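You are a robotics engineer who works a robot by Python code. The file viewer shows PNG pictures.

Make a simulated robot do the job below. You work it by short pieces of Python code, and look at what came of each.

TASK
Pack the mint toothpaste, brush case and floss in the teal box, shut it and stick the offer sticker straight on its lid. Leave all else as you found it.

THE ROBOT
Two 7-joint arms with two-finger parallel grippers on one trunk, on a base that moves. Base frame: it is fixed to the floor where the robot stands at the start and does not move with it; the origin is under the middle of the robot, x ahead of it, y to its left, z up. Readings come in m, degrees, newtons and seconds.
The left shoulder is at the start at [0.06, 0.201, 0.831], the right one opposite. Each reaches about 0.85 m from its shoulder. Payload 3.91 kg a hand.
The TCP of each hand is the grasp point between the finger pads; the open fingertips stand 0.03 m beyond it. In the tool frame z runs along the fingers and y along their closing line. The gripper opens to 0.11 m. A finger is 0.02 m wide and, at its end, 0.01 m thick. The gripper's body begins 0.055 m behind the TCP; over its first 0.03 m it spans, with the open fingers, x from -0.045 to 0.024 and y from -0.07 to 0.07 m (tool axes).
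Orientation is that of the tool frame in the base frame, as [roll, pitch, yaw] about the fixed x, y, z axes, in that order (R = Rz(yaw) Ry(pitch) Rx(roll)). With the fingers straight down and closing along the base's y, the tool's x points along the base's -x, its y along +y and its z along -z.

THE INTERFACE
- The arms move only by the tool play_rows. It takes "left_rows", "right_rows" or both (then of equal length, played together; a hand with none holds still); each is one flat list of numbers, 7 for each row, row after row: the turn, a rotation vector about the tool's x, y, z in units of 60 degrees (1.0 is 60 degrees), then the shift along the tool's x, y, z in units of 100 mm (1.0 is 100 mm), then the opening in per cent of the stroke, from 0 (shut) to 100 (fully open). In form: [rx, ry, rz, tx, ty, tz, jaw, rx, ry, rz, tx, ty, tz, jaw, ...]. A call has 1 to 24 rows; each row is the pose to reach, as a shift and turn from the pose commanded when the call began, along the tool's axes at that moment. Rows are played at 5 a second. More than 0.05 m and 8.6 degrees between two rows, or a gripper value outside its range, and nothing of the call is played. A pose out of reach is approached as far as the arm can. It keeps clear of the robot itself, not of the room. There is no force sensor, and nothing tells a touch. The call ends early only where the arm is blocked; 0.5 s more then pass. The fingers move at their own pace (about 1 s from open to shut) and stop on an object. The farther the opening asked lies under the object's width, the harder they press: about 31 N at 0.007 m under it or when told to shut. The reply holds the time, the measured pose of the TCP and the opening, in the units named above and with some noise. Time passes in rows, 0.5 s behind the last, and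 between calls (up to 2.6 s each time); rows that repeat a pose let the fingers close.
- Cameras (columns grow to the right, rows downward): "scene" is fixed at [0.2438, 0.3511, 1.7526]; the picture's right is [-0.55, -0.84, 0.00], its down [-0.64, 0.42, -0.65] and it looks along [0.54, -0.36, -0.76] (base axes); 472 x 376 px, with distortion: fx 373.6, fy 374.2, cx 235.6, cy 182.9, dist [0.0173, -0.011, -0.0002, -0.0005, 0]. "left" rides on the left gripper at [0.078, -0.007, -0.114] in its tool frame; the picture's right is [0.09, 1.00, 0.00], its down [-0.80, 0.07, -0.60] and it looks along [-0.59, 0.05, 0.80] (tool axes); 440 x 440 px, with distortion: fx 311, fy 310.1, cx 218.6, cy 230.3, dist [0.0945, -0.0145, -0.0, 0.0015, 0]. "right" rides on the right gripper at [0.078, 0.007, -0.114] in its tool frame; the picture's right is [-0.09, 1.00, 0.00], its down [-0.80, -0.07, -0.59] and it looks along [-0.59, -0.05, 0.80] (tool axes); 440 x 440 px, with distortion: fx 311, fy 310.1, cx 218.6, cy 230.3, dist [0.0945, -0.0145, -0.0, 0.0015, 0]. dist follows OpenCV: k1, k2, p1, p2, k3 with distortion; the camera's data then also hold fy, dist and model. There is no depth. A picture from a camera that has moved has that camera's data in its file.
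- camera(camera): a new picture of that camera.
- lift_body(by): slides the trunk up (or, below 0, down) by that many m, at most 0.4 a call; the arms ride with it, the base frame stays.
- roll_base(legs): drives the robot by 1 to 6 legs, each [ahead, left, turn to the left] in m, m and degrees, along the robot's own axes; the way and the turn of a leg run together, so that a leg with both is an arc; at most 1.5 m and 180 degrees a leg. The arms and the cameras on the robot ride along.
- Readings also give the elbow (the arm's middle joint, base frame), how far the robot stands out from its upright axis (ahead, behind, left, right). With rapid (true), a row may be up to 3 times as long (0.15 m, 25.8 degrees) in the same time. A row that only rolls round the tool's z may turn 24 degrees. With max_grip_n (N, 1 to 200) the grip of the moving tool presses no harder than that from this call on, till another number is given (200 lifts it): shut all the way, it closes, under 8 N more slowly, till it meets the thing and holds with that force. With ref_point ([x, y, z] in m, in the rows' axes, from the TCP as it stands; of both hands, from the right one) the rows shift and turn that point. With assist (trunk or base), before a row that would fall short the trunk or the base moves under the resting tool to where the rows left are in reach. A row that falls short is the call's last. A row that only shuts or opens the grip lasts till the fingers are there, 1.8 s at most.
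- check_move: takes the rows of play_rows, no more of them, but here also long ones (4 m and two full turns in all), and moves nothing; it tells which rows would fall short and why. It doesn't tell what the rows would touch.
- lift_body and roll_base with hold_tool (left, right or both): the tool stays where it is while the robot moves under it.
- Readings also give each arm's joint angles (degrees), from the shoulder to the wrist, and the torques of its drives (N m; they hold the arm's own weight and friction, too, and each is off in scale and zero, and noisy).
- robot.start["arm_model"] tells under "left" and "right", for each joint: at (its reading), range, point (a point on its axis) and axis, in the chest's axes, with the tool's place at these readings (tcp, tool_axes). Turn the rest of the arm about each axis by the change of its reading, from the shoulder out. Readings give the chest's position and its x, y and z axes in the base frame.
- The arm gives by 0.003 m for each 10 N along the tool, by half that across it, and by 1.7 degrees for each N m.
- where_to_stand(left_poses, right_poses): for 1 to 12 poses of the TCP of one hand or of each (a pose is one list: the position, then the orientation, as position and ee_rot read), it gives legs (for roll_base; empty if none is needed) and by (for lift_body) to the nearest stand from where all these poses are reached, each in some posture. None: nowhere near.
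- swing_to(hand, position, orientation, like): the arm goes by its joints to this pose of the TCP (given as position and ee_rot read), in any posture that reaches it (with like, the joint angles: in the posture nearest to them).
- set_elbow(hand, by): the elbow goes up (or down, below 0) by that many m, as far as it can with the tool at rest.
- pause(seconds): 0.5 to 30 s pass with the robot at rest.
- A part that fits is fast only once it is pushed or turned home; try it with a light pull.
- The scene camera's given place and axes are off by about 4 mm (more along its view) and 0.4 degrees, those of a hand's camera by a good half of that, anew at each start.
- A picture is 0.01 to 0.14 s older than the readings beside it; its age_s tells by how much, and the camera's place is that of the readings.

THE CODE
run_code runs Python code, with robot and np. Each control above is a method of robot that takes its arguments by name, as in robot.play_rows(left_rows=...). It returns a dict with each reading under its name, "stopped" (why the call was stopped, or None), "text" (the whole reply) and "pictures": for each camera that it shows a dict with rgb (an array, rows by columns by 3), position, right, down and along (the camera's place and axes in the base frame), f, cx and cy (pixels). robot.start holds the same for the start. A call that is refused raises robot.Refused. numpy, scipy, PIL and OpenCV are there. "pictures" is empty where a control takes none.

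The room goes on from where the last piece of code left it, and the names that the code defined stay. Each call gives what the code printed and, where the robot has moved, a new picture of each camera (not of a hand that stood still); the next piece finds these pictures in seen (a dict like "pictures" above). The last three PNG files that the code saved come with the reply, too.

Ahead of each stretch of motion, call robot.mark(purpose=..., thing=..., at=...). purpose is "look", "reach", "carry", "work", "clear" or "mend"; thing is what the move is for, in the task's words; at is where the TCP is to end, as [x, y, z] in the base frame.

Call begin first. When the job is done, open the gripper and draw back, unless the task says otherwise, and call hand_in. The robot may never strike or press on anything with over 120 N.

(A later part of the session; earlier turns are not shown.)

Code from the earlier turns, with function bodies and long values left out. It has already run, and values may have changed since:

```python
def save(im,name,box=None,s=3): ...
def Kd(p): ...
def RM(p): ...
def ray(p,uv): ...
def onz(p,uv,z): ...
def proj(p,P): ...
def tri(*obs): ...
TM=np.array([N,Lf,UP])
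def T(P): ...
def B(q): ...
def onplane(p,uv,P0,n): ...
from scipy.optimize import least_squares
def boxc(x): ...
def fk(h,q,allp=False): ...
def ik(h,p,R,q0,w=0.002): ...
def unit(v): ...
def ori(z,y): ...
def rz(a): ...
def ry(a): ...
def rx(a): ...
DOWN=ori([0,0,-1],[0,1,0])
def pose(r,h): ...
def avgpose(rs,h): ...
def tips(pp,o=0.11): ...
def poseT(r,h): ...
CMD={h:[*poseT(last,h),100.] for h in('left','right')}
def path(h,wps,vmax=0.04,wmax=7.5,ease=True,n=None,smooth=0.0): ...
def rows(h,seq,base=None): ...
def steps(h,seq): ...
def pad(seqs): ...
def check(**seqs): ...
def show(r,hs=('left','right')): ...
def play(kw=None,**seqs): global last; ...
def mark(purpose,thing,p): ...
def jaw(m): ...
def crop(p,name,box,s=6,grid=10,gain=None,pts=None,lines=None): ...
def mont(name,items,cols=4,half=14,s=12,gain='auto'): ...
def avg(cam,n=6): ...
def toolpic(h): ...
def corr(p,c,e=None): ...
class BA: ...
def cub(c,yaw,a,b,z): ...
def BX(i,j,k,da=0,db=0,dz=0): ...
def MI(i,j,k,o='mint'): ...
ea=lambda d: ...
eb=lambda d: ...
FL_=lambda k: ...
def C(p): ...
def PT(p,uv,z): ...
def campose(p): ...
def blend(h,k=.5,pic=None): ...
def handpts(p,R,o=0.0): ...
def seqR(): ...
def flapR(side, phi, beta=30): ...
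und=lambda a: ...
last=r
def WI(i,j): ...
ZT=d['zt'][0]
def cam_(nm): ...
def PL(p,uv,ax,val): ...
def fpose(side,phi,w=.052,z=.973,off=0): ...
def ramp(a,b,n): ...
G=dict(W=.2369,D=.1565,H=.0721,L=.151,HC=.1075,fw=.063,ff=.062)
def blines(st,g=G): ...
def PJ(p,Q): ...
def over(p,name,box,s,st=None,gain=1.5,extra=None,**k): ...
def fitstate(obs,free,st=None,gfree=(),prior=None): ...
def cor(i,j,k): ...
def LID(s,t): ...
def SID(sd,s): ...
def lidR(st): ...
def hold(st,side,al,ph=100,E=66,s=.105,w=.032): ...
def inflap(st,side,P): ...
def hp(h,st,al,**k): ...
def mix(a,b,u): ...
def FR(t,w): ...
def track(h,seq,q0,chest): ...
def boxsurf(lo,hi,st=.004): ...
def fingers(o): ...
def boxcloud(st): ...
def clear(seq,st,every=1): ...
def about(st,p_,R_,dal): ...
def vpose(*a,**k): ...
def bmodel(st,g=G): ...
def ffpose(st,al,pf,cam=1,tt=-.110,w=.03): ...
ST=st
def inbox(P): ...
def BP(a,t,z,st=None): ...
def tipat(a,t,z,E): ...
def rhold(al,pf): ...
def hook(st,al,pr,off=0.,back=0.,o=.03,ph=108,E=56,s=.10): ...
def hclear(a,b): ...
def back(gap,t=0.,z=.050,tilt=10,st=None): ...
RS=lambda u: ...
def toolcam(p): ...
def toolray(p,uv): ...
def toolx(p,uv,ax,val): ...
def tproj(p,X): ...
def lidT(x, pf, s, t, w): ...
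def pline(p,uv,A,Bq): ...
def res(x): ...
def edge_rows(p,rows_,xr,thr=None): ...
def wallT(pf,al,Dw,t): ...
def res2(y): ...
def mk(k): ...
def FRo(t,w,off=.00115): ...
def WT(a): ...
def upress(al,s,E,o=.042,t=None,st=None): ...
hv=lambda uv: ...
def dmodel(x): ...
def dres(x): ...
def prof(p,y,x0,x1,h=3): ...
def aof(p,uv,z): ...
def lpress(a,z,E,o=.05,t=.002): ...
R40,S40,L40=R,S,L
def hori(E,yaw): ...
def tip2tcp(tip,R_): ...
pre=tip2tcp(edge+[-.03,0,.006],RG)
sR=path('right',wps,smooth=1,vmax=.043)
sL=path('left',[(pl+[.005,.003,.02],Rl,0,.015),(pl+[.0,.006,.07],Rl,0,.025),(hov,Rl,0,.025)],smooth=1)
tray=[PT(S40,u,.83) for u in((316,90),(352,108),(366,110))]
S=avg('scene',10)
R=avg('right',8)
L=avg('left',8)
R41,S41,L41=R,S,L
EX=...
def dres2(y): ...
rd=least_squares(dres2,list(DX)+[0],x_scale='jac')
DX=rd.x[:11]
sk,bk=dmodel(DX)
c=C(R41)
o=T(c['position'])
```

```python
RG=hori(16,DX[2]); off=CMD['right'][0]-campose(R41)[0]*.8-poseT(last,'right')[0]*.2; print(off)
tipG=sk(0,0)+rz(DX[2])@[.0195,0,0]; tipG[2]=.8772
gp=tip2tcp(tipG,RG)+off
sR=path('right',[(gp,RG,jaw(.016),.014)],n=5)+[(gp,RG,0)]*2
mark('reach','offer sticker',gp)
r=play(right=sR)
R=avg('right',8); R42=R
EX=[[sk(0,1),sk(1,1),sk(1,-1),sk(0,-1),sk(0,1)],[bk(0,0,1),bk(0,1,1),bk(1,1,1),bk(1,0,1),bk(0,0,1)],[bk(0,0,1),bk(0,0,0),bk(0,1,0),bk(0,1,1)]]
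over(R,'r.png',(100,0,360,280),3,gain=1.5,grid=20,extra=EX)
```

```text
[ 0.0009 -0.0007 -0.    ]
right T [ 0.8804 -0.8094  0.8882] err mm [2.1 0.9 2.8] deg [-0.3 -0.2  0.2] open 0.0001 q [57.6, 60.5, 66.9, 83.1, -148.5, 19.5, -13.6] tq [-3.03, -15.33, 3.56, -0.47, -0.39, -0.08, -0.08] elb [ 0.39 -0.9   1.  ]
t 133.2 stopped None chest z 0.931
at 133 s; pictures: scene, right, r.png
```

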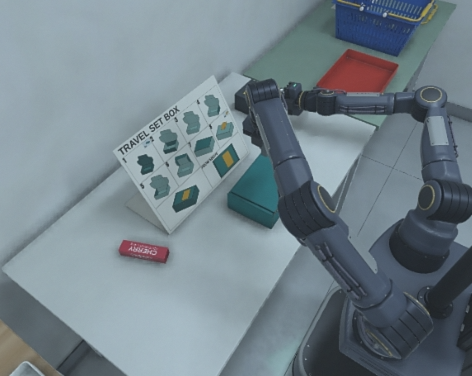

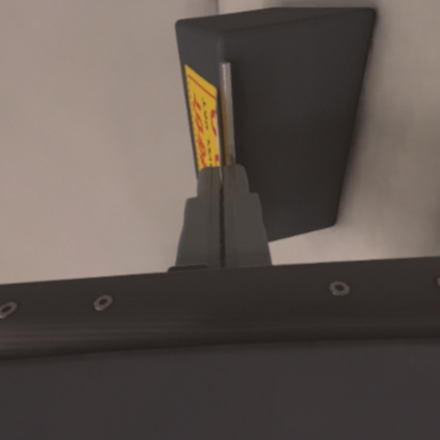

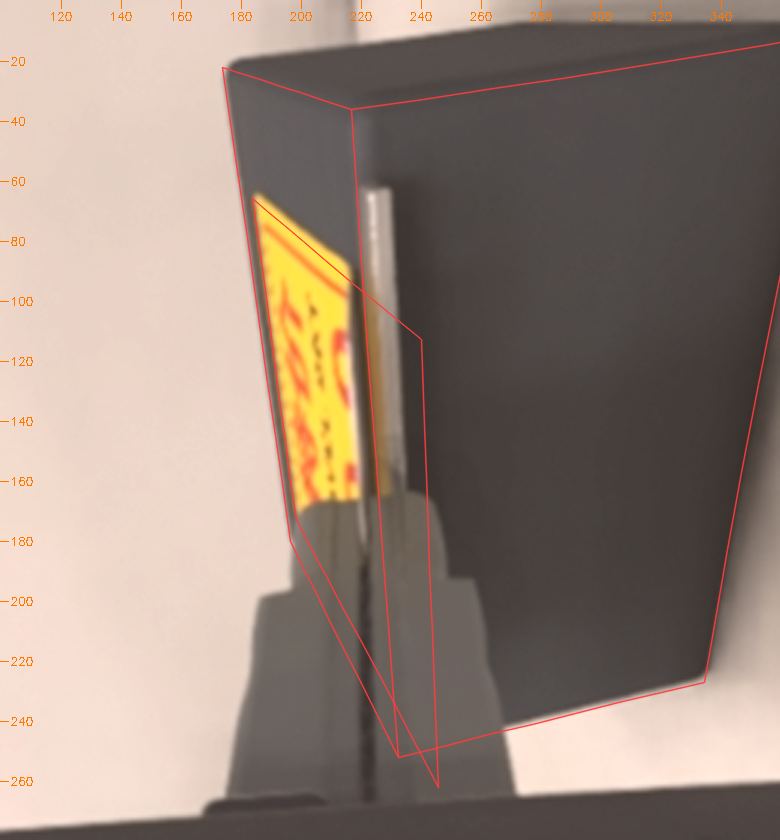

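```python
def tp(dn,z,E,dl=0): R_=hori(E,DX[2]); return (tip2tcp([tipG[0]+dn,tipG[1]+dl-dn*.0115,z],R_)+off,R_,0)
sR=[tp(.0005,.882,18),tp(.003,.891,22),tp(.007,.902,26),tp(.011,.912,29)]
mark('work','offer sticker (peel it off the dispenser)',sR[-1][0])
r=play(right=sR)
R=avg('right',8); R43=R
over(R,'r.png',(100,0,440,280),3,gain=1.5,grid=20,extra=EX)
```

```text
right T [ 0.893  -0.8095  0.9277] err mm [1.1 1.  1.2] deg [-0.4 -0.1  0.5] open 0.0 q [41.0, 44.4, 43.2, 72.2, -73.7, 16.2, -64.7] tq [-3.82, -17.18, 2.88, -2.97, -0.23, -0.94, 0.04] elb [ 0.41 -0.84  1.11]
t 134.8 stopped None chest z 0.9319
at 135 s; pictures: scene, right, r.png
```

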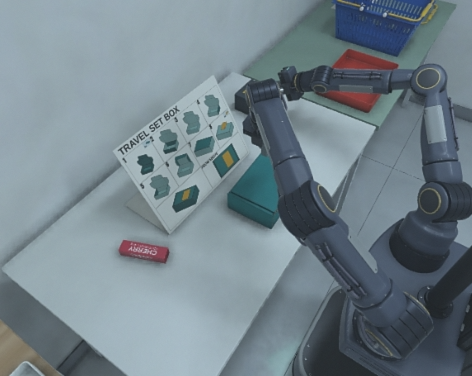

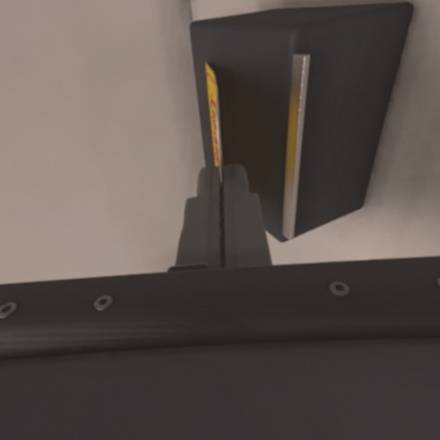

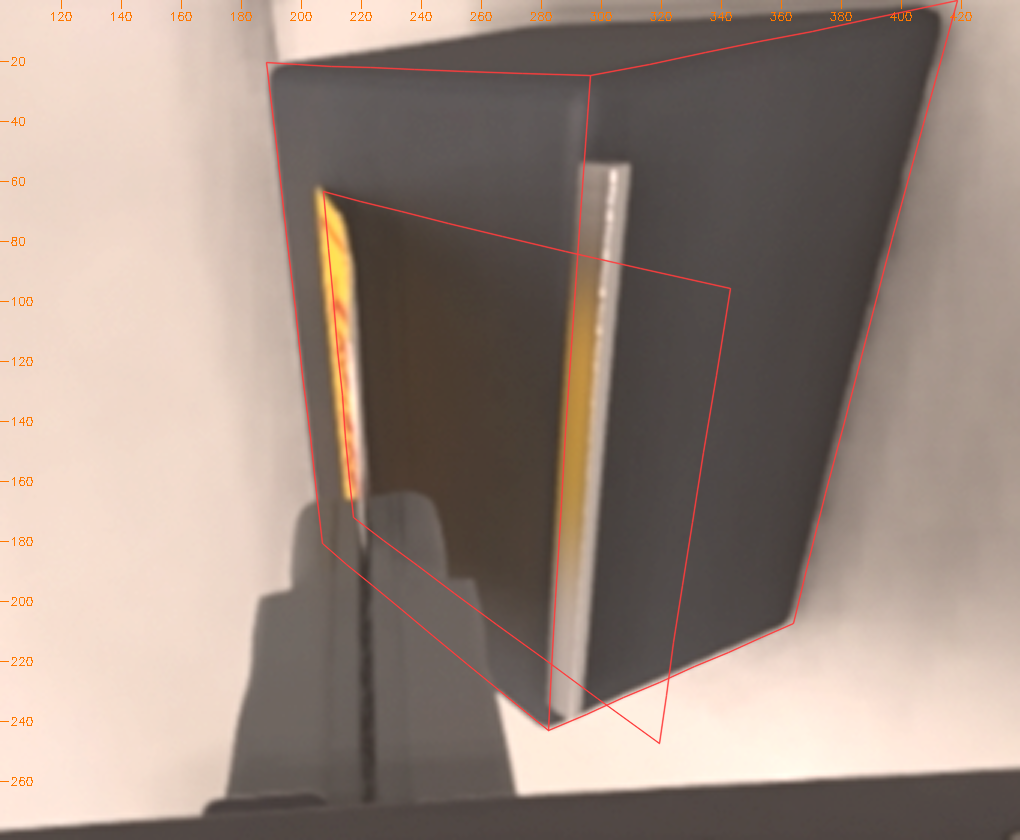

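```python
sR=[tp(.015,.924,29),tp(.016,.940,28),tp(.010,.957,25),tp(-.006,.968,22),tp(-.022,.972,20)]
mark('carry','offer sticker',sR[-1][0])
r=play(right=sR)
R=avg('right',8); R44=R; S=avg('scene',8); S44=S
over(R,'r.png',(100,0,440,280),3,gain=1.5,grid=20,extra=EX)
crop(S,'s.png',(225,50,335,140),8,gain=1.2)
```

```text
right T [ 0.8593 -0.8081  0.9854] err mm [2.3 1.9 3.2] deg [-0.2  0.3  0.3] open 0.0 q [28.5, 29.3, 16.2, 82.4, -75.3, -4.0, -45.7] tq [-3.87, -15.29, 1.26, -3.95, 0.02, -0.97, -0.07] elb [ 0.38 -0.79  1.18]
t 136.6 stopped None chest z 0.9302
at 137 s; pictures: scene, right, r.png, s.png
```

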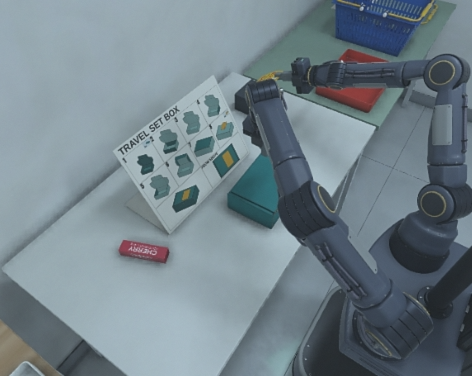

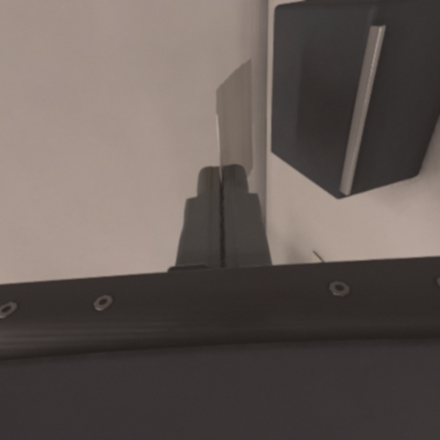

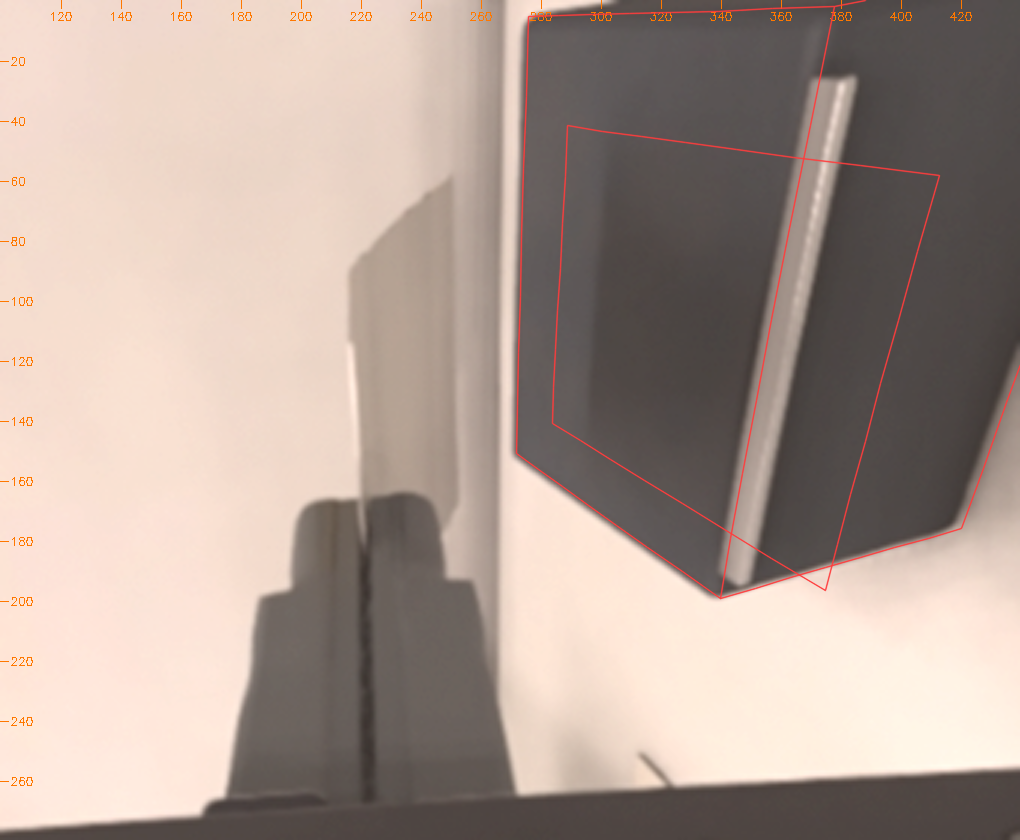

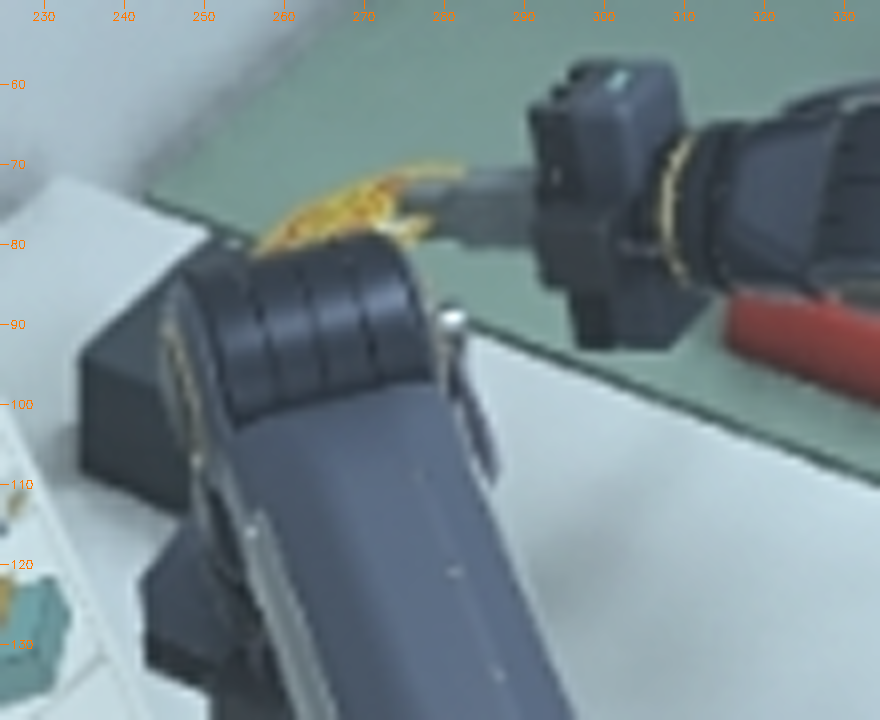

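```python
P,Rt=campose(R44)
for uv in((215.8,114),(216,90),(227,77),(238,66),(250.7,57.5)):
    q=toolx(R44,uv,0,.038); print(uv,(q*1000).round(1),((Rt@(q-[0,0,.03]))*1000).round(1))
q=toolx(R44,(252.5,168),0,-.038); print((q*1000).round(1),((Rt@(q-[0,0,.03]))*1000).round(1))
crop(L41,'l.png',(130,0,390,280),3,gain=1.5,grid=20)
```

```text
(215.8, 114) [38.   0.3 14.6] [-14.8 -37.9   5.1]
(216, 90) [38.  -0.  53.1] [ 21.4 -38.1  -7.9]
(227, 77) [38.   5.8 80.1] [ 44.7 -38.3 -22.7]
(238, 66) [ 38.   13.1 108.6] [ 68.9 -38.5 -39.5]
(250.7, 57.5) [ 38.   22.9 134. ] [ 89.4 -38.6 -57.4]
[-38.   22.  123.7] [ 80.6  37.4 -53.1]
at 137 s; pictures: l.png
```

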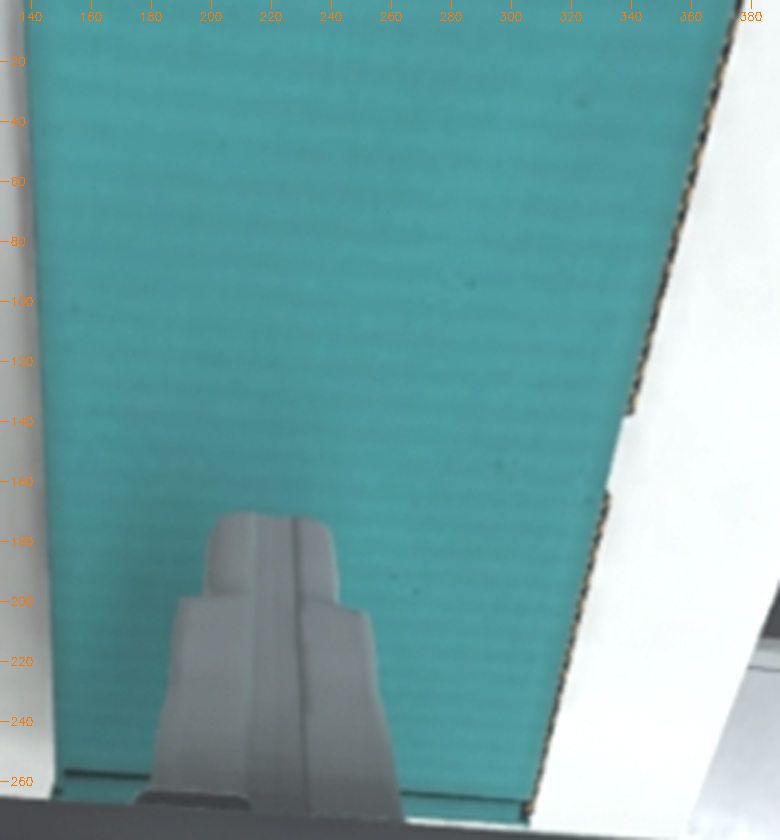

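```python
def fitbox(L_,obsL,S_=None):
    obs=list(obsL)+([(S_,(227.2,192.3),cor(1,1,1)),(S_,(227.5,206.3),cor(1,1,0)),(S_,(271,228.7),cor(0,1,0))] if S_ is not None else [])
    return fitstate(obs,['n','l','yaw'],gfree=['wa'])
HG=(cor(1,-1,1),cor(1,1,1))
obsL=[(L41,(138.5,5),*HG),(L41,(147.8,245),*HG),(L41,(376.5,5),*WT(0)),(L41,(307.5,268),*WT(0)),(L41,(343,130),*WT(0)),(L41,(165,257.5),LID(0,1),LID(1,1)),(L41,(290,265.3),LID(0,1),LID(1,1))]
st,g=fitbox(L41,obsL,S41)
n1=PT(L41,(339.5,138),ZT+.072); n2=PT(L41,(332,163),ZT+.072); print('notch',((n1-BP(0,0,0,st))@rz(st['yaw'])).round(4),((n2-BP(0,0,0,st))@rz(st['yaw'])).round(4))
for uv in((165,257.5),(290,265.3)): print(((PT(L41,uv,ZT+.071)-BP(0,0,0,st))@rz(st['yaw'])).round(4))
print([aof(R40,u,.0721).round(4)[:2].tolist() for u in[(214.3,5),(225,150),(222.5,154),(226,194)]])
```

```text
{'n': 0.6227, 'l': -0.4627, 'yaw': 1.5239, 'al': 0.0, 'pl': 87.192, 'pr': 87.0, 'pf': 90.0, 'pitch': 0.0, 'roll': 0.0, 'dz': 0.0} {'wa': 0.0025} res [ 0.  -0.3  0.2 -0.1 -0.1  1.5  1.3 -0.5  0.5 -0.3  1.  -0.2  1.2]
notch [ 0.0033 -0.0117  0.072 ] [0.004 0.008 0.072]
[0.1401 0.1099 0.071 ]
[0.0192 0.1096 0.071 ]
[[-0.0009, -0.0668], [-0.0009, -0.0134], [0.0008, -0.0111], [0.0007, 0.0109]]
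at 137 s; pictures: none, as the robot has not moved
```

```python
ST.update(st)
def sp(a,t,h,E,yaw=None,j=0):
    R_=hori(E,ST['yaw'] if yaw is None else yaw); return (tip2tcp(BP(a,t,G['H']+h),R_),R_,j)
hv_=sp(.048,-.017,.061,14)
def wp(tip,E,yaw): R_=hori(E,yaw); return (tip2tcp(tip,R_),R_,0)
sR=path('right',[wp([.79,-.785,.968],19,-.3),wp([.705,-.67,.956],17,.4),wp([.675,-.53,.942],14.5,1.3)+(.03,),hv_+(.018,)],smooth=1,vmax=.038)
clear(sR,ST,3); print([hclear(a,CMD['left']) for a in sR]); check(right=sR+[sp(.043,-.017,.0135,14)])
mark('carry','offer sticker',hv_[0])
r=play(right=sR)
R=avg('right',8); L=avg('left',8); S=avg('scene',8); R45,L45,S45=R,L,S
TG=lambda:[[BP(a,t,G['H']) for a,t in((.0213,-.0564),(.1352,-.0564),(.1352,.0196),(.0213,.0196),(.0213,-.0564))]]
over(R,'r.png',(0,0,440,440),2,gain=1.5,grid=40,extra=TG())
over(L,'l.png',(100,0,440,290),3,gain=1.3,grid=20,extra=TG())
```

```text
0 [ 0.835 -0.808  0.982] fing {'walls': [243, 251], 'lid': [255, 262], 'side': [255, 262], 'front': [297, 307]} body {'walls': 211, 'lid': 222, 'side': 222, 'front': 241} table 131
3 [ 0.739 -0.768  0.976] fing {'walls': [199, 204], 'lid': [210, 215], 'side': [210, 215], 'front': [225, 235]} body {'walls': 171, 'lid': 182, 'side': 182, 'front': 189} table 124
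6 [ 0.677 -0.673  0.965] fing {'walls': [111, 118], 'lid': [120, 127], 'side': [120, 127], 'front': [130, 142]} body {'walls': 81, 'lid': 93, 'side': 95, 'front': 97} table 111
9 [ 0.654 -0.584  0.955] fing {'walls': [63, 74], 'lid': [64, 75], 'side': [64, 75], 'front': [70, 87]} body {'walls': 51, 'lid': 56, 'side': 61, 'front': 56} table 100
12 [ 0.644 -0.513  0.947] fing {'walls': [59, 76], 'lid': [56, 67], 'side': [73, 82], 'front': [59, 76]} body {'walls': 53, 'lid': 58, 'side': 71, 'front': 58} table 90
15 [ 0.642 -0.479  0.943] fing {'walls': [54, 71], 'lid': [52, 63], 'side': [95, 102], 'front': [55, 72]} body {'walls': 53, 'lid': 57, 'side': 91, 'front': 57} table 85
[223, 222, 218, 207, 186, 161, 142, 129, 121, 98, 78, 65, 55, 49, 49, 48]
{'right': array([0.048, 0.538])} 17 rows
every row is in reach
right T [ 0.6415 -0.4785  0.9422] err mm [-0.6  0.7 -0.7] deg [-0.5 -0.   0.2] open 0.0 q [-34.4, 25.0, 0.8, 134.6, 43.6, -61.0, -125.6] tq [-2.31, -8.07, -0.29, -2.32, -0.64, -1.04, -0.04] elb [ 0.35 -0.64  1.25]
t 140.2 stopped None chest z 0.931
at 140 s; pictures: scene, right, r.png, l.png
```

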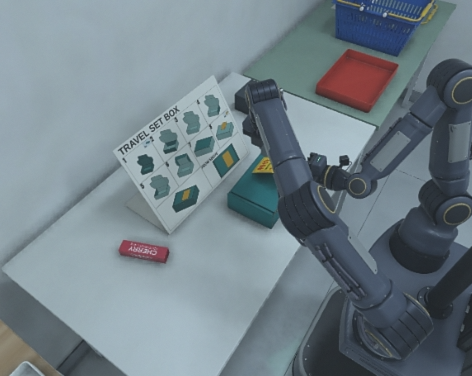

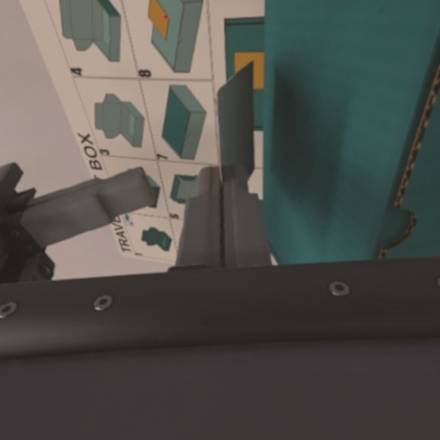

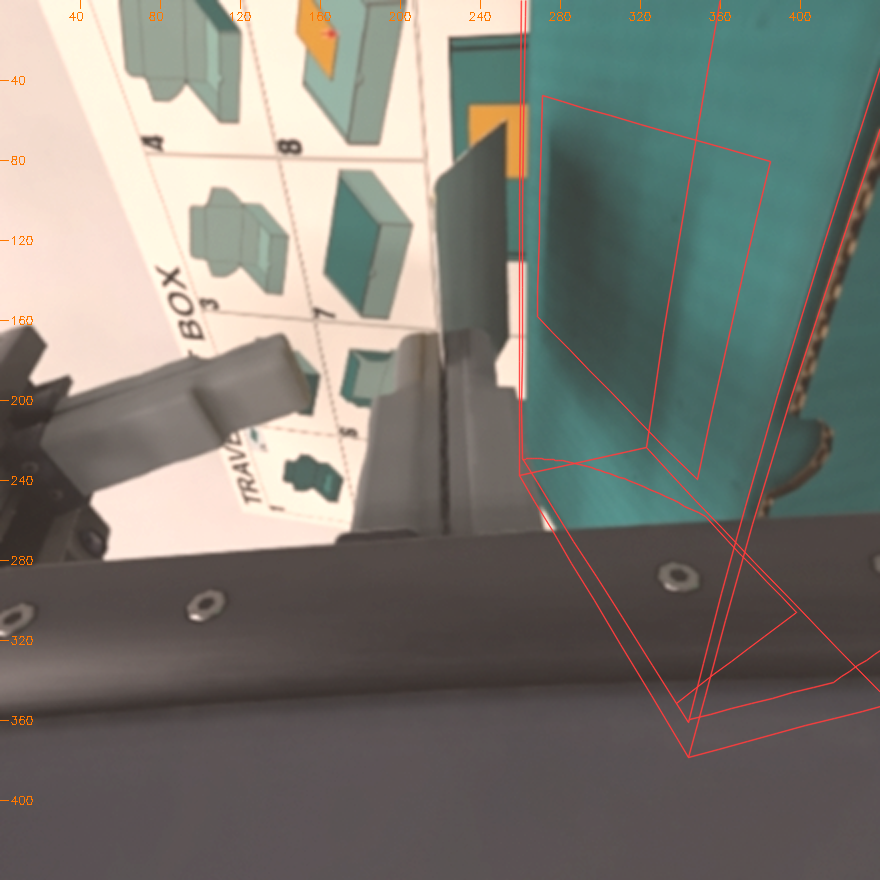

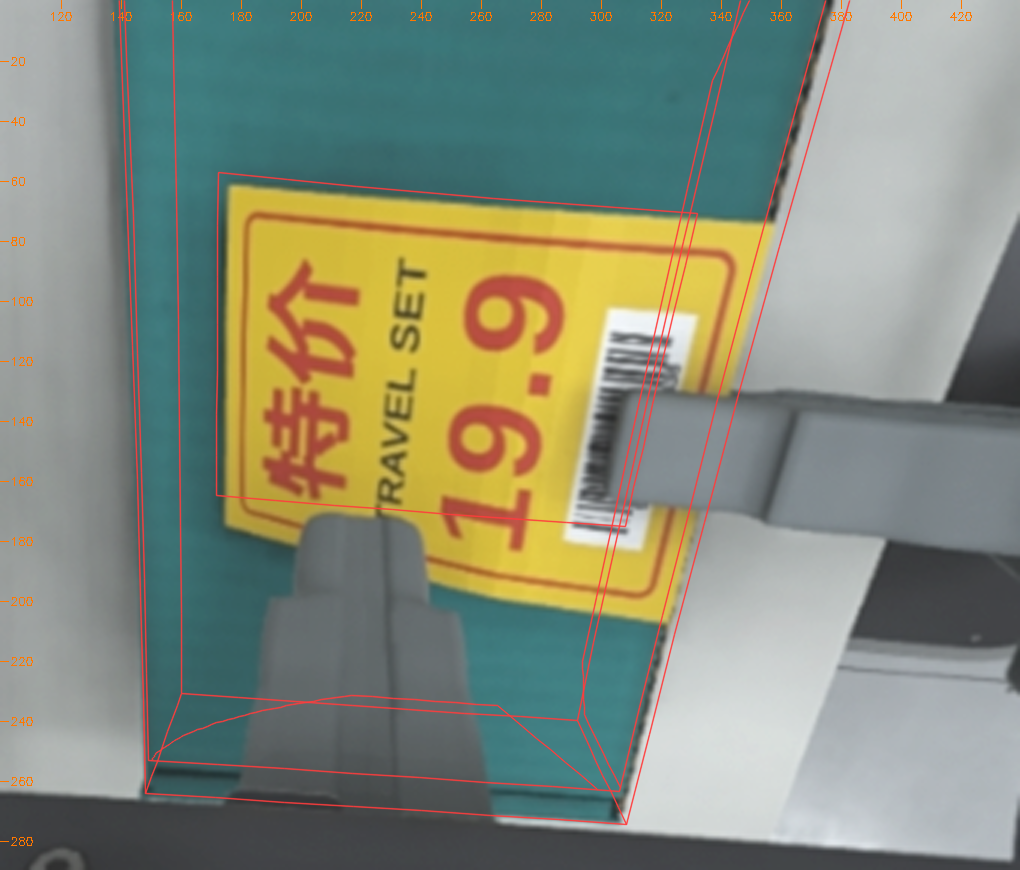

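```python
def bx(q,st=None): st=st or ST; return (np.array(q)-BP(0,0,0,st))@rz(st['yaw'])
def rayT(p,uv): c=C(p); return T(c['position']),TM@ray(c,uv)
def tri2(a,b):
    (o1,d1),(o2,d2)=rayT(*a),rayT(*b); s=np.linalg.lstsq(np.c_[d1,-d2],o2-o1,rcond=None)[0]; return (o1+d1*s[0]+o2+d2*s[1])/2,np.linalg.norm(o1+d1*s[0]-o2-d2*s[1])
crop(R45,'r.png',(200,40,300,200),6,gain=2.2,grid=10)
for nm,a,b in[('farR',(176,61.5),(253.3,60)),('farL',(174.5,174.7),(254,171)),('nearR',(358,73.7),(216,114))]:
    q,e=tri2((L45,a),(R45,b)); print(nm,bx(q).round(4),round(e,4))
def pairw(p,u1,u2,w=.0759):
    from scipy.optimize import brentq
    z=brentq(lambda z:np.linalg.norm(PT(p,u1,z)-PT(p,u2,z))-w,.8,1.0); A,Bq=bx(PT(p,u1,z)),bx(PT(p,u2,z)); return A.round(4),Bq.round(4),round(np.degrees(np.arctan2(-(Bq-A)[0],(Bq-A)[1])),2)
print('far',pairw(L45,(176,61.5),(174.5,174.7))); print('near',pairw(L45,(358,73.7),(322,207.3)))
P,Rt=campose(R45); print('tip',bx(P+Rt[:,2]*.03).round(4),'yaw',np.degrees(np.arctan2(Rt[1,2],Rt[0,2])),'roll',np.degrees(np.arcsin(Rt[2,0])))
for uv in((265,20),(263.5,200)):
    o,d=rayT(R45,uv); o,d=bx(o),d@rz(ST['yaw']); print('hinge by right cam',(o+d*(.1565-o[0])/d[0]).round(4))
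for uv in((440,75),(400,207)):
    o,d=rayT(R45,uv); o,d=bx(o),d@rz(ST['yaw']); print('front top by right cam',(o+d*(.001-o[0])/d[0]).round(4))
print('left cam lid edges',[bx(PT(L45,u,ZT+.072)).round(4) for u in((138.5,5),(147.8,245),(376.5,5),(307.5,268))])
```

```text
farR [ 0.1308 -0.0526  0.0858] 0.0021
farL [0.1306 0.0251 0.0857] 0.0029
nearR [ 0.0276 -0.0536  0.1355] 0.0008
far (array([ 0.1305, -0.0536,  0.0903]), array([0.1307, 0.0223, 0.0903]), np.float64(-0.1))
near (array([ 0.0293, -0.0539,  0.1394]), array([0.0295, 0.022 , 0.1394]), np.float64(-0.19))
tip [ 0.047  -0.0137  0.1309] yaw 1.8360956100957448 roll 0.34463366183305405
hinge by right cam [ 0.1565 -0.0695  0.0685]
hinge by right cam [0.1565 0.0731 0.0677]
front top by right cam [ 0.001  -0.0606  0.0695]
front top by right cam [ 0.001  -0.0116  0.0676]
left cam lid edges [array([ 0.1571, -0.0828,  0.072 ]), array([0.1563, 0.0974, 0.072 ]), array([ 0.0029, -0.0939,  0.072 ]), array([0.0023, 0.1112, 0.072 ])]
at 140 s; pictures: r.png
```

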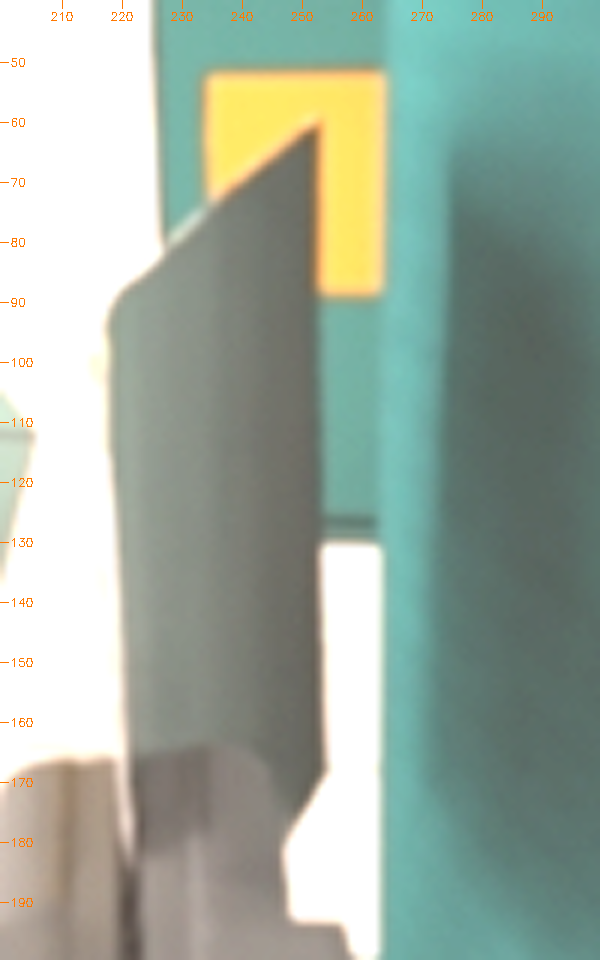

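```python
ty=-.019
sR=[sp(.051,-.018,.055,14),sp(.0528,ty,.047,14),sp(.0515,ty,.041,14),sp(.0475,ty,.032,14),sp(.0443,ty,.022,14),sp(.043,ty,.015,14),sp(.0428,ty,.0128,14)]
def lp(a,t,h,tilt=3,o=0.):
    R_=rz(ST['yaw'])@rx(-tilt)@rz(90)@DOWN; return (tip2tcp(BP(a,t,G['H']+h),R_),R_,jaw(o) if o else 0)
sL=path('left',[lp(.112,-.012,.055,4)],n=7)
print([hclear(a,b) for a,b in zip(sL,sR)]); check(left=sL+[lp(.116,-.018,0)],right=sR)
mark('carry','offer sticker',sR[-1][0])
r=play(left=sL,right=sR)
R=avg('right',8); L=avg('left',8); S=avg('scene',8); R46,L46,S46=R,L,S
over(R,'r.png',(120,0,360,280),3,gain=1.8,grid=20,extra=TG())
over(L,'l.png',(100,0,440,290),3,gain=1.3,grid=20,extra=TG())
```

```text
[48, 48, 49, 55, 61, 64, 64]
{'left': array([0.055, 1.062]), 'right': array([0.01, 0.  ])} 8 rows
every row is in reach
left T [ 0.7344 -0.4687  0.9598] err mm [-0.5  1.   0.2] deg [-0.2  0.2 -0.3] open 0.0 q [-20.1, 57.8, 32.0, 45.4, 141.3, -92.8, -45.6] tq [-5.99, -17.72, 3.46, -5.68, 0.1, 0.14, 0.02] elb [ 0.51 -0.24  1.13]
right T [ 0.6354 -0.4803  0.8951] err mm [-1.5  1.1  0.4] deg [-0.5 -0.   0.2] open 0.0 q [-31.0, 34.5, 1.2, 137.0, 36.8, -69.7, -116.9] tq [-2.47, -9.52, -0.4, -1.9, -0.58, -1.01, -0.05] elb [ 0.4  -0.62  1.23]
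t 142.1 stopped None chest z 0.9309
at 142 s; pictures: scene, right, left, r.png, l.png
```

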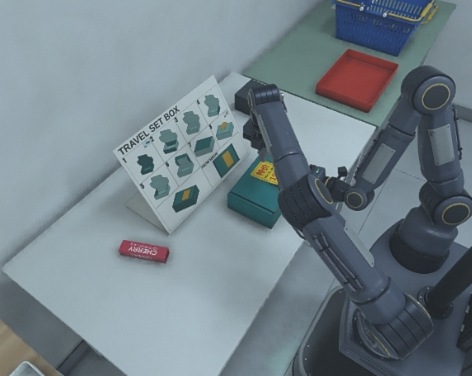

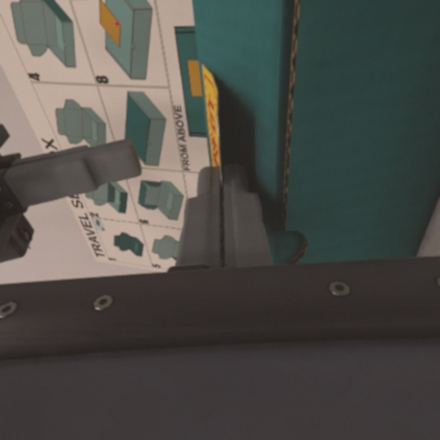

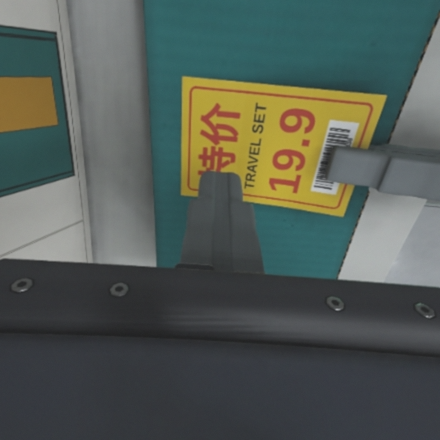

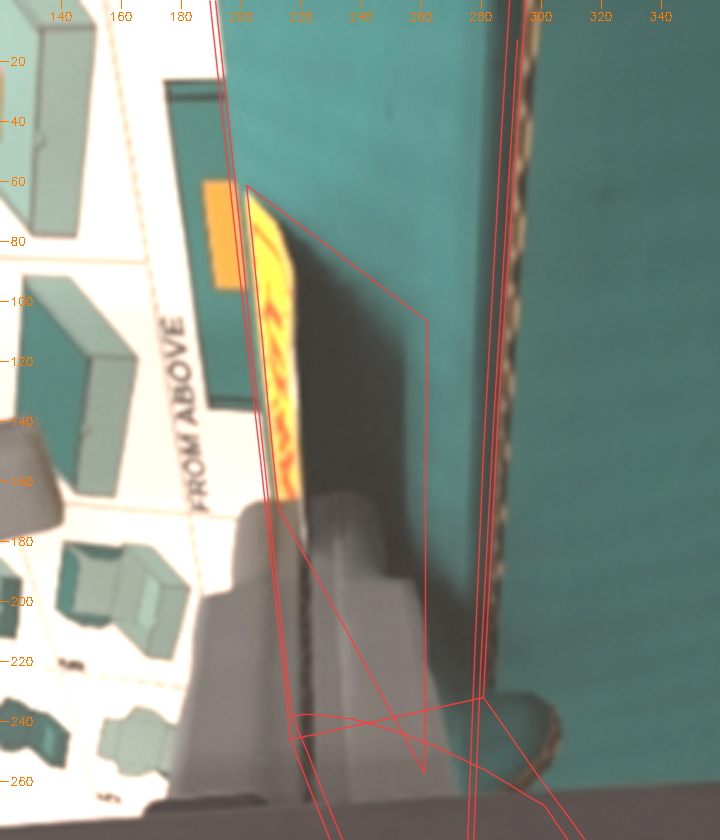

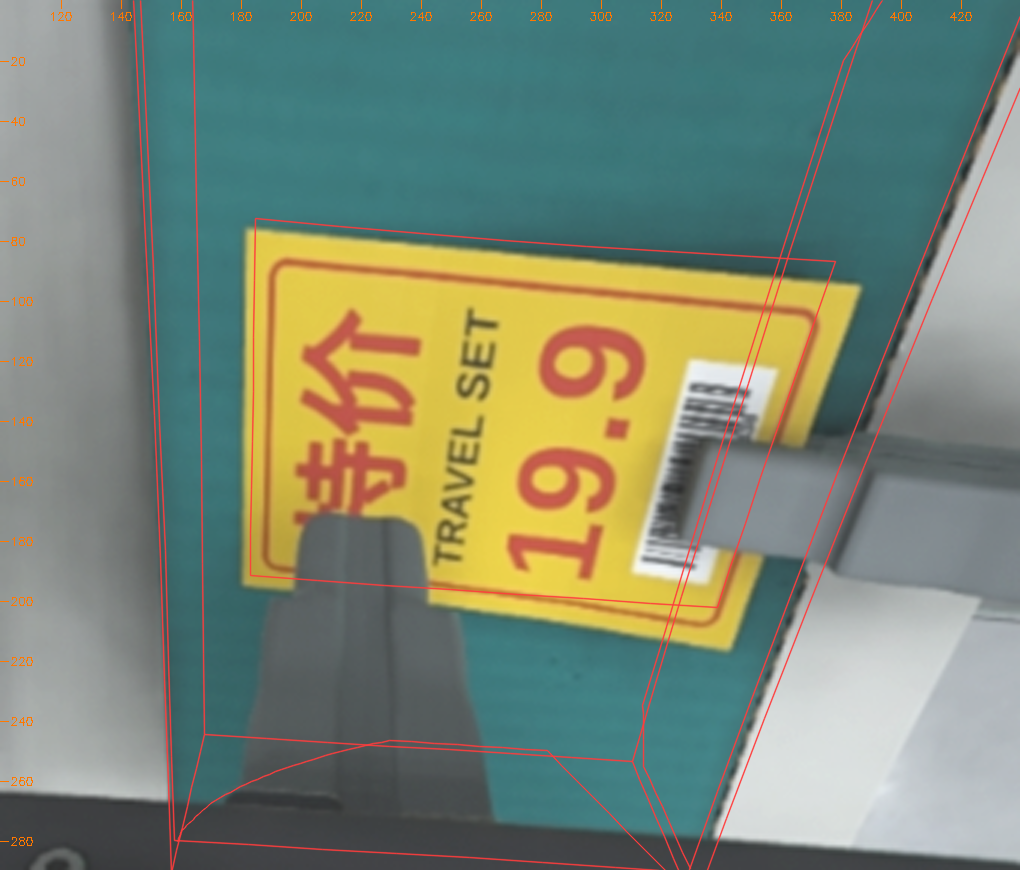

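```python
print('far',pairw(L46,(182,76.3),(180.5,194.7))); print('near',pairw(L46,(386.5,95),(343,216.3)))
for z in(.069,.072):
    print(z,'edges',[bx(PT(L46,u,ZT+z)).round(4).tolist() for u in((144,5),(155.5,262),(439,10),(338,277))],'far',[bx(PT(L46,u,ZT+z)).round(4).tolist() for u in((182,76.3),(180.5,194.7))])
# lid height from specks seen in two left pictures
for a,b in[((323.5,34),(371,43)),((261,191.7),(283,220)),((268.5,197),(291.5,225))]:
    q,e=tri2((L41,a),(L46,b)); print(bx(q).round(4),round(e,4))
P,Rt=campose(L46); print('left tip',bx(P+Rt[:,2]*.03).round(4)); P,Rt=campose(R46); print('right tip',bx(P+Rt[:,2]*.03).round(4))
```

```text
far (array([ 0.1366, -0.0544,  0.0739]), array([0.1367, 0.0215, 0.0739]), np.float64(-0.1))
near (array([ 0.024 , -0.0546,  0.0907]), array([0.0239, 0.0213, 0.0907]), np.float64(0.06))
0.069 edges [[0.1572, -0.0848, 0.069], [0.1572, 0.0886, 0.069], [0.0026, -0.0925, 0.069], [-0.0001, 0.0925, 0.069]] far [[0.137, -0.0538, 0.069], [0.1371, 0.0239, 0.069]]
0.072 edges [[0.1567, -0.0847, 0.072], [0.1566, 0.0862, 0.072], [0.0043, -0.0923, 0.072], [0.0016, 0.0901, 0.072]] far [[0.1367, -0.0542, 0.072], [0.1369, 0.0224, 0.072]]
[ 0.0324 -0.0772  0.0705] 0.0004
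[0.059  0.0355 0.0757] 0.0009
[0.0516 0.0402 0.0745] 0.0006
left tip [ 0.1116 -0.0103  0.1277]
right tip [ 0.0428 -0.0164  0.0848]
at 142 s; pictures: none, as the robot has not moved
```

```python
TS=-.0175
sL=[lp(.115,-.013,.045,3.5),lp(.120,-.0155,.028,2.5),lp(.1235,-.017,.013,1.5),lp(.125,TS,.004,1),lp(.125,TS,-.001,1),lp(.125,TS,-.0032,1)]
mark('work','offer sticker (press its far end on)',sL[-1][0])
r=play(left=sL)
R=avg('right',8); L=avg('left',8); R47,L47=R,L
P,Rt=campose(L47); print('left tip',bx(P+Rt[:,2]*.03).round(4))
over(R,'r.png',(120,0,360,280),3,gain=1.8,grid=20,extra=TG())
over(L,'l.png',(100,0,440,290),3,gain=1.3,grid=20,extra=TG())
```

```text
left T [ 0.7476 -0.4739  0.9055] err mm [-0.5  2.5  4.1] deg [-0.2 -0.2 -0.4] open 0.0 q [-19.8, 62.9, 30.5, 45.8, 138.3, -89.0, -45.1] tq [-4.5, -13.47, 1.97, -4.53, -0.26, 0.17, -0.06] elb [ 0.52 -0.25  1.11]
t 143.4 stopped None chest z 0.9311
left tip [ 0.1238 -0.0147  0.0743]
at 143 s; pictures: scene, left, r.png, l.png
```

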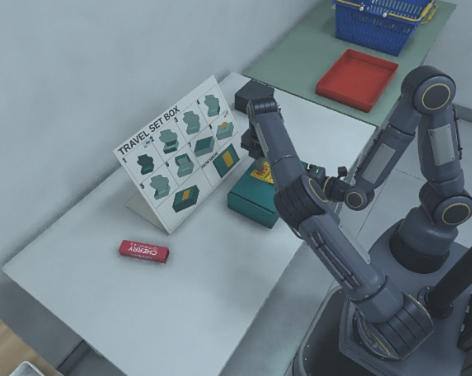

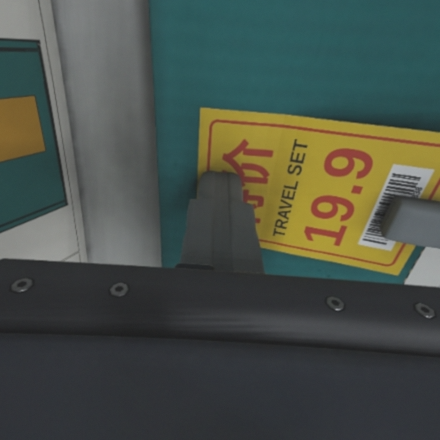

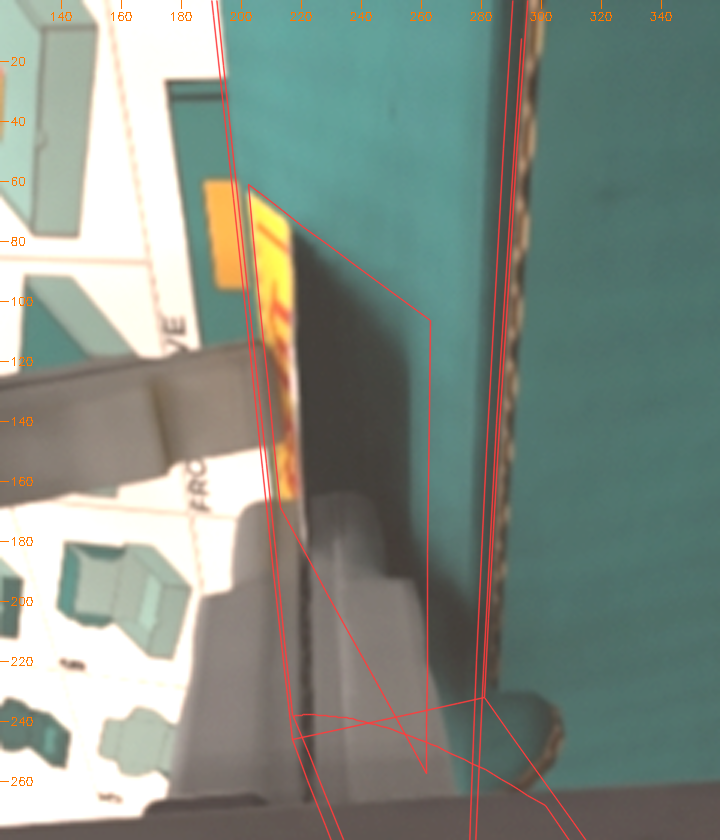

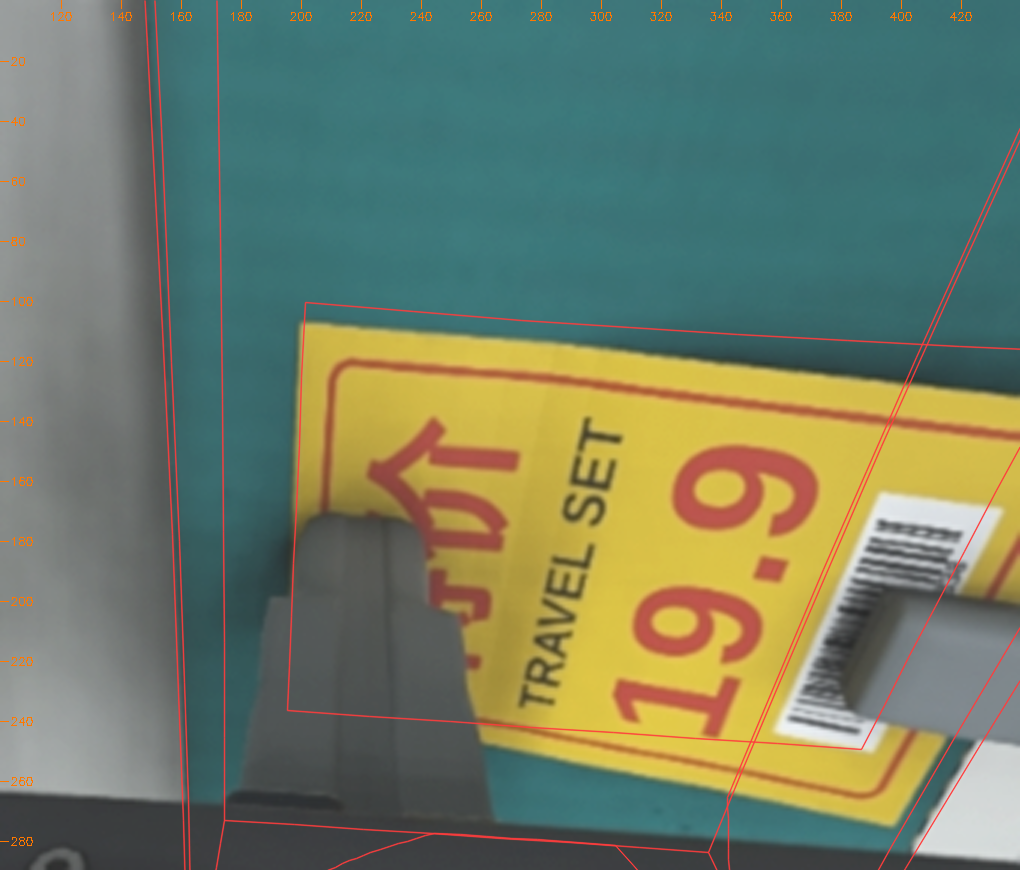

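```python
j7=jaw(.007); tb=-.019
sR=[sp(.0428,ty,.0135,14,j=j7),sp(.0415,ty,.0145,14,j=j7),sp(.033,ty,.017,14.5,j=j7),sp(.019,ty,.020,16,j=j7),sp(.001,ty,.018,18,j=j7),sp(-.014,tb,.008,20,j=0),sp(-.018,tb,-.006,21.5),sp(-.012,tb,-.015,22),sp(-.0055,tb,-.016,22)]
clear(sR,ST); print([hclear(a,CMD['left']) for a in sR])
for t in(TS-.025,TS,TS+.025): print(t,[hclear(sR[-1],lp(a,t,h,1)) for a,h in((.06,0),(.03,-.002),(.028,.01))])
print(robot.check_move(right_rows=rows('right',sR+[sR[-1]]*5),left_rows=rows('left',[CMD['left']]*len(sR)+[lp(.03,TS,-.002,1),lp(.125,TS-.025,0,1),lp(.03,TS-.025,-.002,1),lp(.125,TS+.025,0,1),lp(.03,TS+.025,-.002,1)]))['text'])
```

```text
0 [ 0.637 -0.481  0.895] fing {'walls': [5, 26], 'lid': [2, 18], 'side': [77, 80], 'front': [5, 27]} body {'walls': 46, 'lid': 51, 'side': 85, 'front': 51} table 38
1 [ 0.636 -0.481  0.896] fing {'walls': [5, 27], 'lid': [3, 19], 'side': [77, 80], 'front': [6, 28]} body {'walls': 48, 'lid': 52, 'side': 86, 'front': 52} table 39
2 [ 0.627 -0.482  0.899] fing {'walls': [6, 28], 'lid': [6, 21], 'side': [78, 81], 'front': [8, 28]} body {'walls': 57, 'lid': 61, 'side': 92, 'front': 61} table 42
3 [ 0.613 -0.482  0.903] fing {'walls': [11, 27], 'lid': [9, 24], 'side': [78, 82], 'front': [11, 28]} body {'walls': 72, 'lid': 76, 'side': 103, 'front': 76} table 48
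4 [ 0.596 -0.482  0.902] fing {'walls': [6, 21], 'lid': [10, 22], 'side': [79, 82], 'front': [10, 22]} body {'walls': 89, 'lid': 94, 'side': 118, 'front': 94} table 49
5 [ 0.581 -0.483  0.893] fing {'walls': [16, 16], 'lid': [21, 21], 'side': [82, 82], 'front': [21, 21]} body {'walls': 100, 'lid': 105, 'side': 127, 'front': 105} table 43
6 [ 0.577 -0.483  0.88 ] fing {'walls': [18, 15], 'lid': [24, 19], 'side': [83, 82], 'front': [23, 19]} body {'walls': 99, 'lid': 104, 'side': 126, 'front': 104} table 32
7 [ 0.583 -0.483  0.871] fing {'walls': [12, 8], 'lid': [23, 13], 'side': [83, 80], 'front': [17, 13]} body {'walls': 90, 'lid': 95, 'side': 118, 'front': 95} table 24
8 [ 0.59  -0.483  0.87 ] fing {'walls': [6, 2], 'lid': [19, 8], 'side': [81, 79], 'front': [10, 6]} body {'walls': 84, 'lid': 88, 'side': 113, 'front': 88} table 23
[55, 55, 55, 58, 71, 91, 104, 107, 104]
-0.0425 [48, 18, 21]
-0.0175 [48, 18, 21]
0.0075 [48, 18, 21]
every row is in reach
at 143 s; pictures: scene
```

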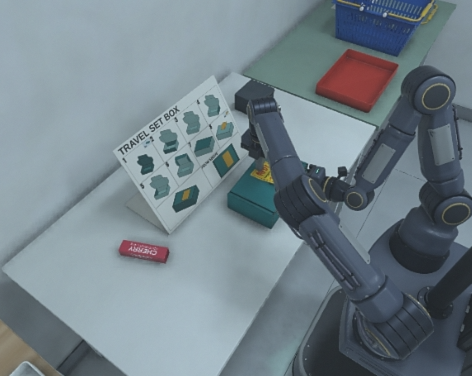

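```python
sR[4]=sp(.001,ty,.021,18,j=j7); sR[5]=sp(-.014,tb,.011,20,j=0)
mark('clear','offer sticker (let go; brace the teal box)',sR[-1][0])
r=play(right=sR)
R=avg('right',8); L=avg('left',8); S=avg('scene',8); R48,L48,S48=R,L,S
P,Rt=campose(R48); print('right tip',bx(P+Rt[:,2]*.03).round(4))
over(R,'r.png',(0,0,440,280),2,gain=1.8,grid=20,extra=TG())
over(L,'l.png',(100,0,440,290),3,gain=1.3,grid=20,extra=TG())
crop(S,'s.png',(215,120,345,240),7,gain=1.2)
```

```text
right T [ 0.5903 -0.4829  0.8695] err mm [ 0.4 -0.2 -0.4] deg [-0.1 -0.1  0.3] open 0.0 q [-34.0, 33.1, 3.2, 143.1, 44.2, -67.3, -116.0] tq [-2.29, -8.2, -0.66, -1.41, -0.57, -1.06, 0.03] elb [ 0.39 -0.62  1.23]
t 146.0 stopped None chest z 0.9309
right tip [-0.0045 -0.018   0.0555]
at 146 s; pictures: scene, right, r.png, l.png, s.png
```

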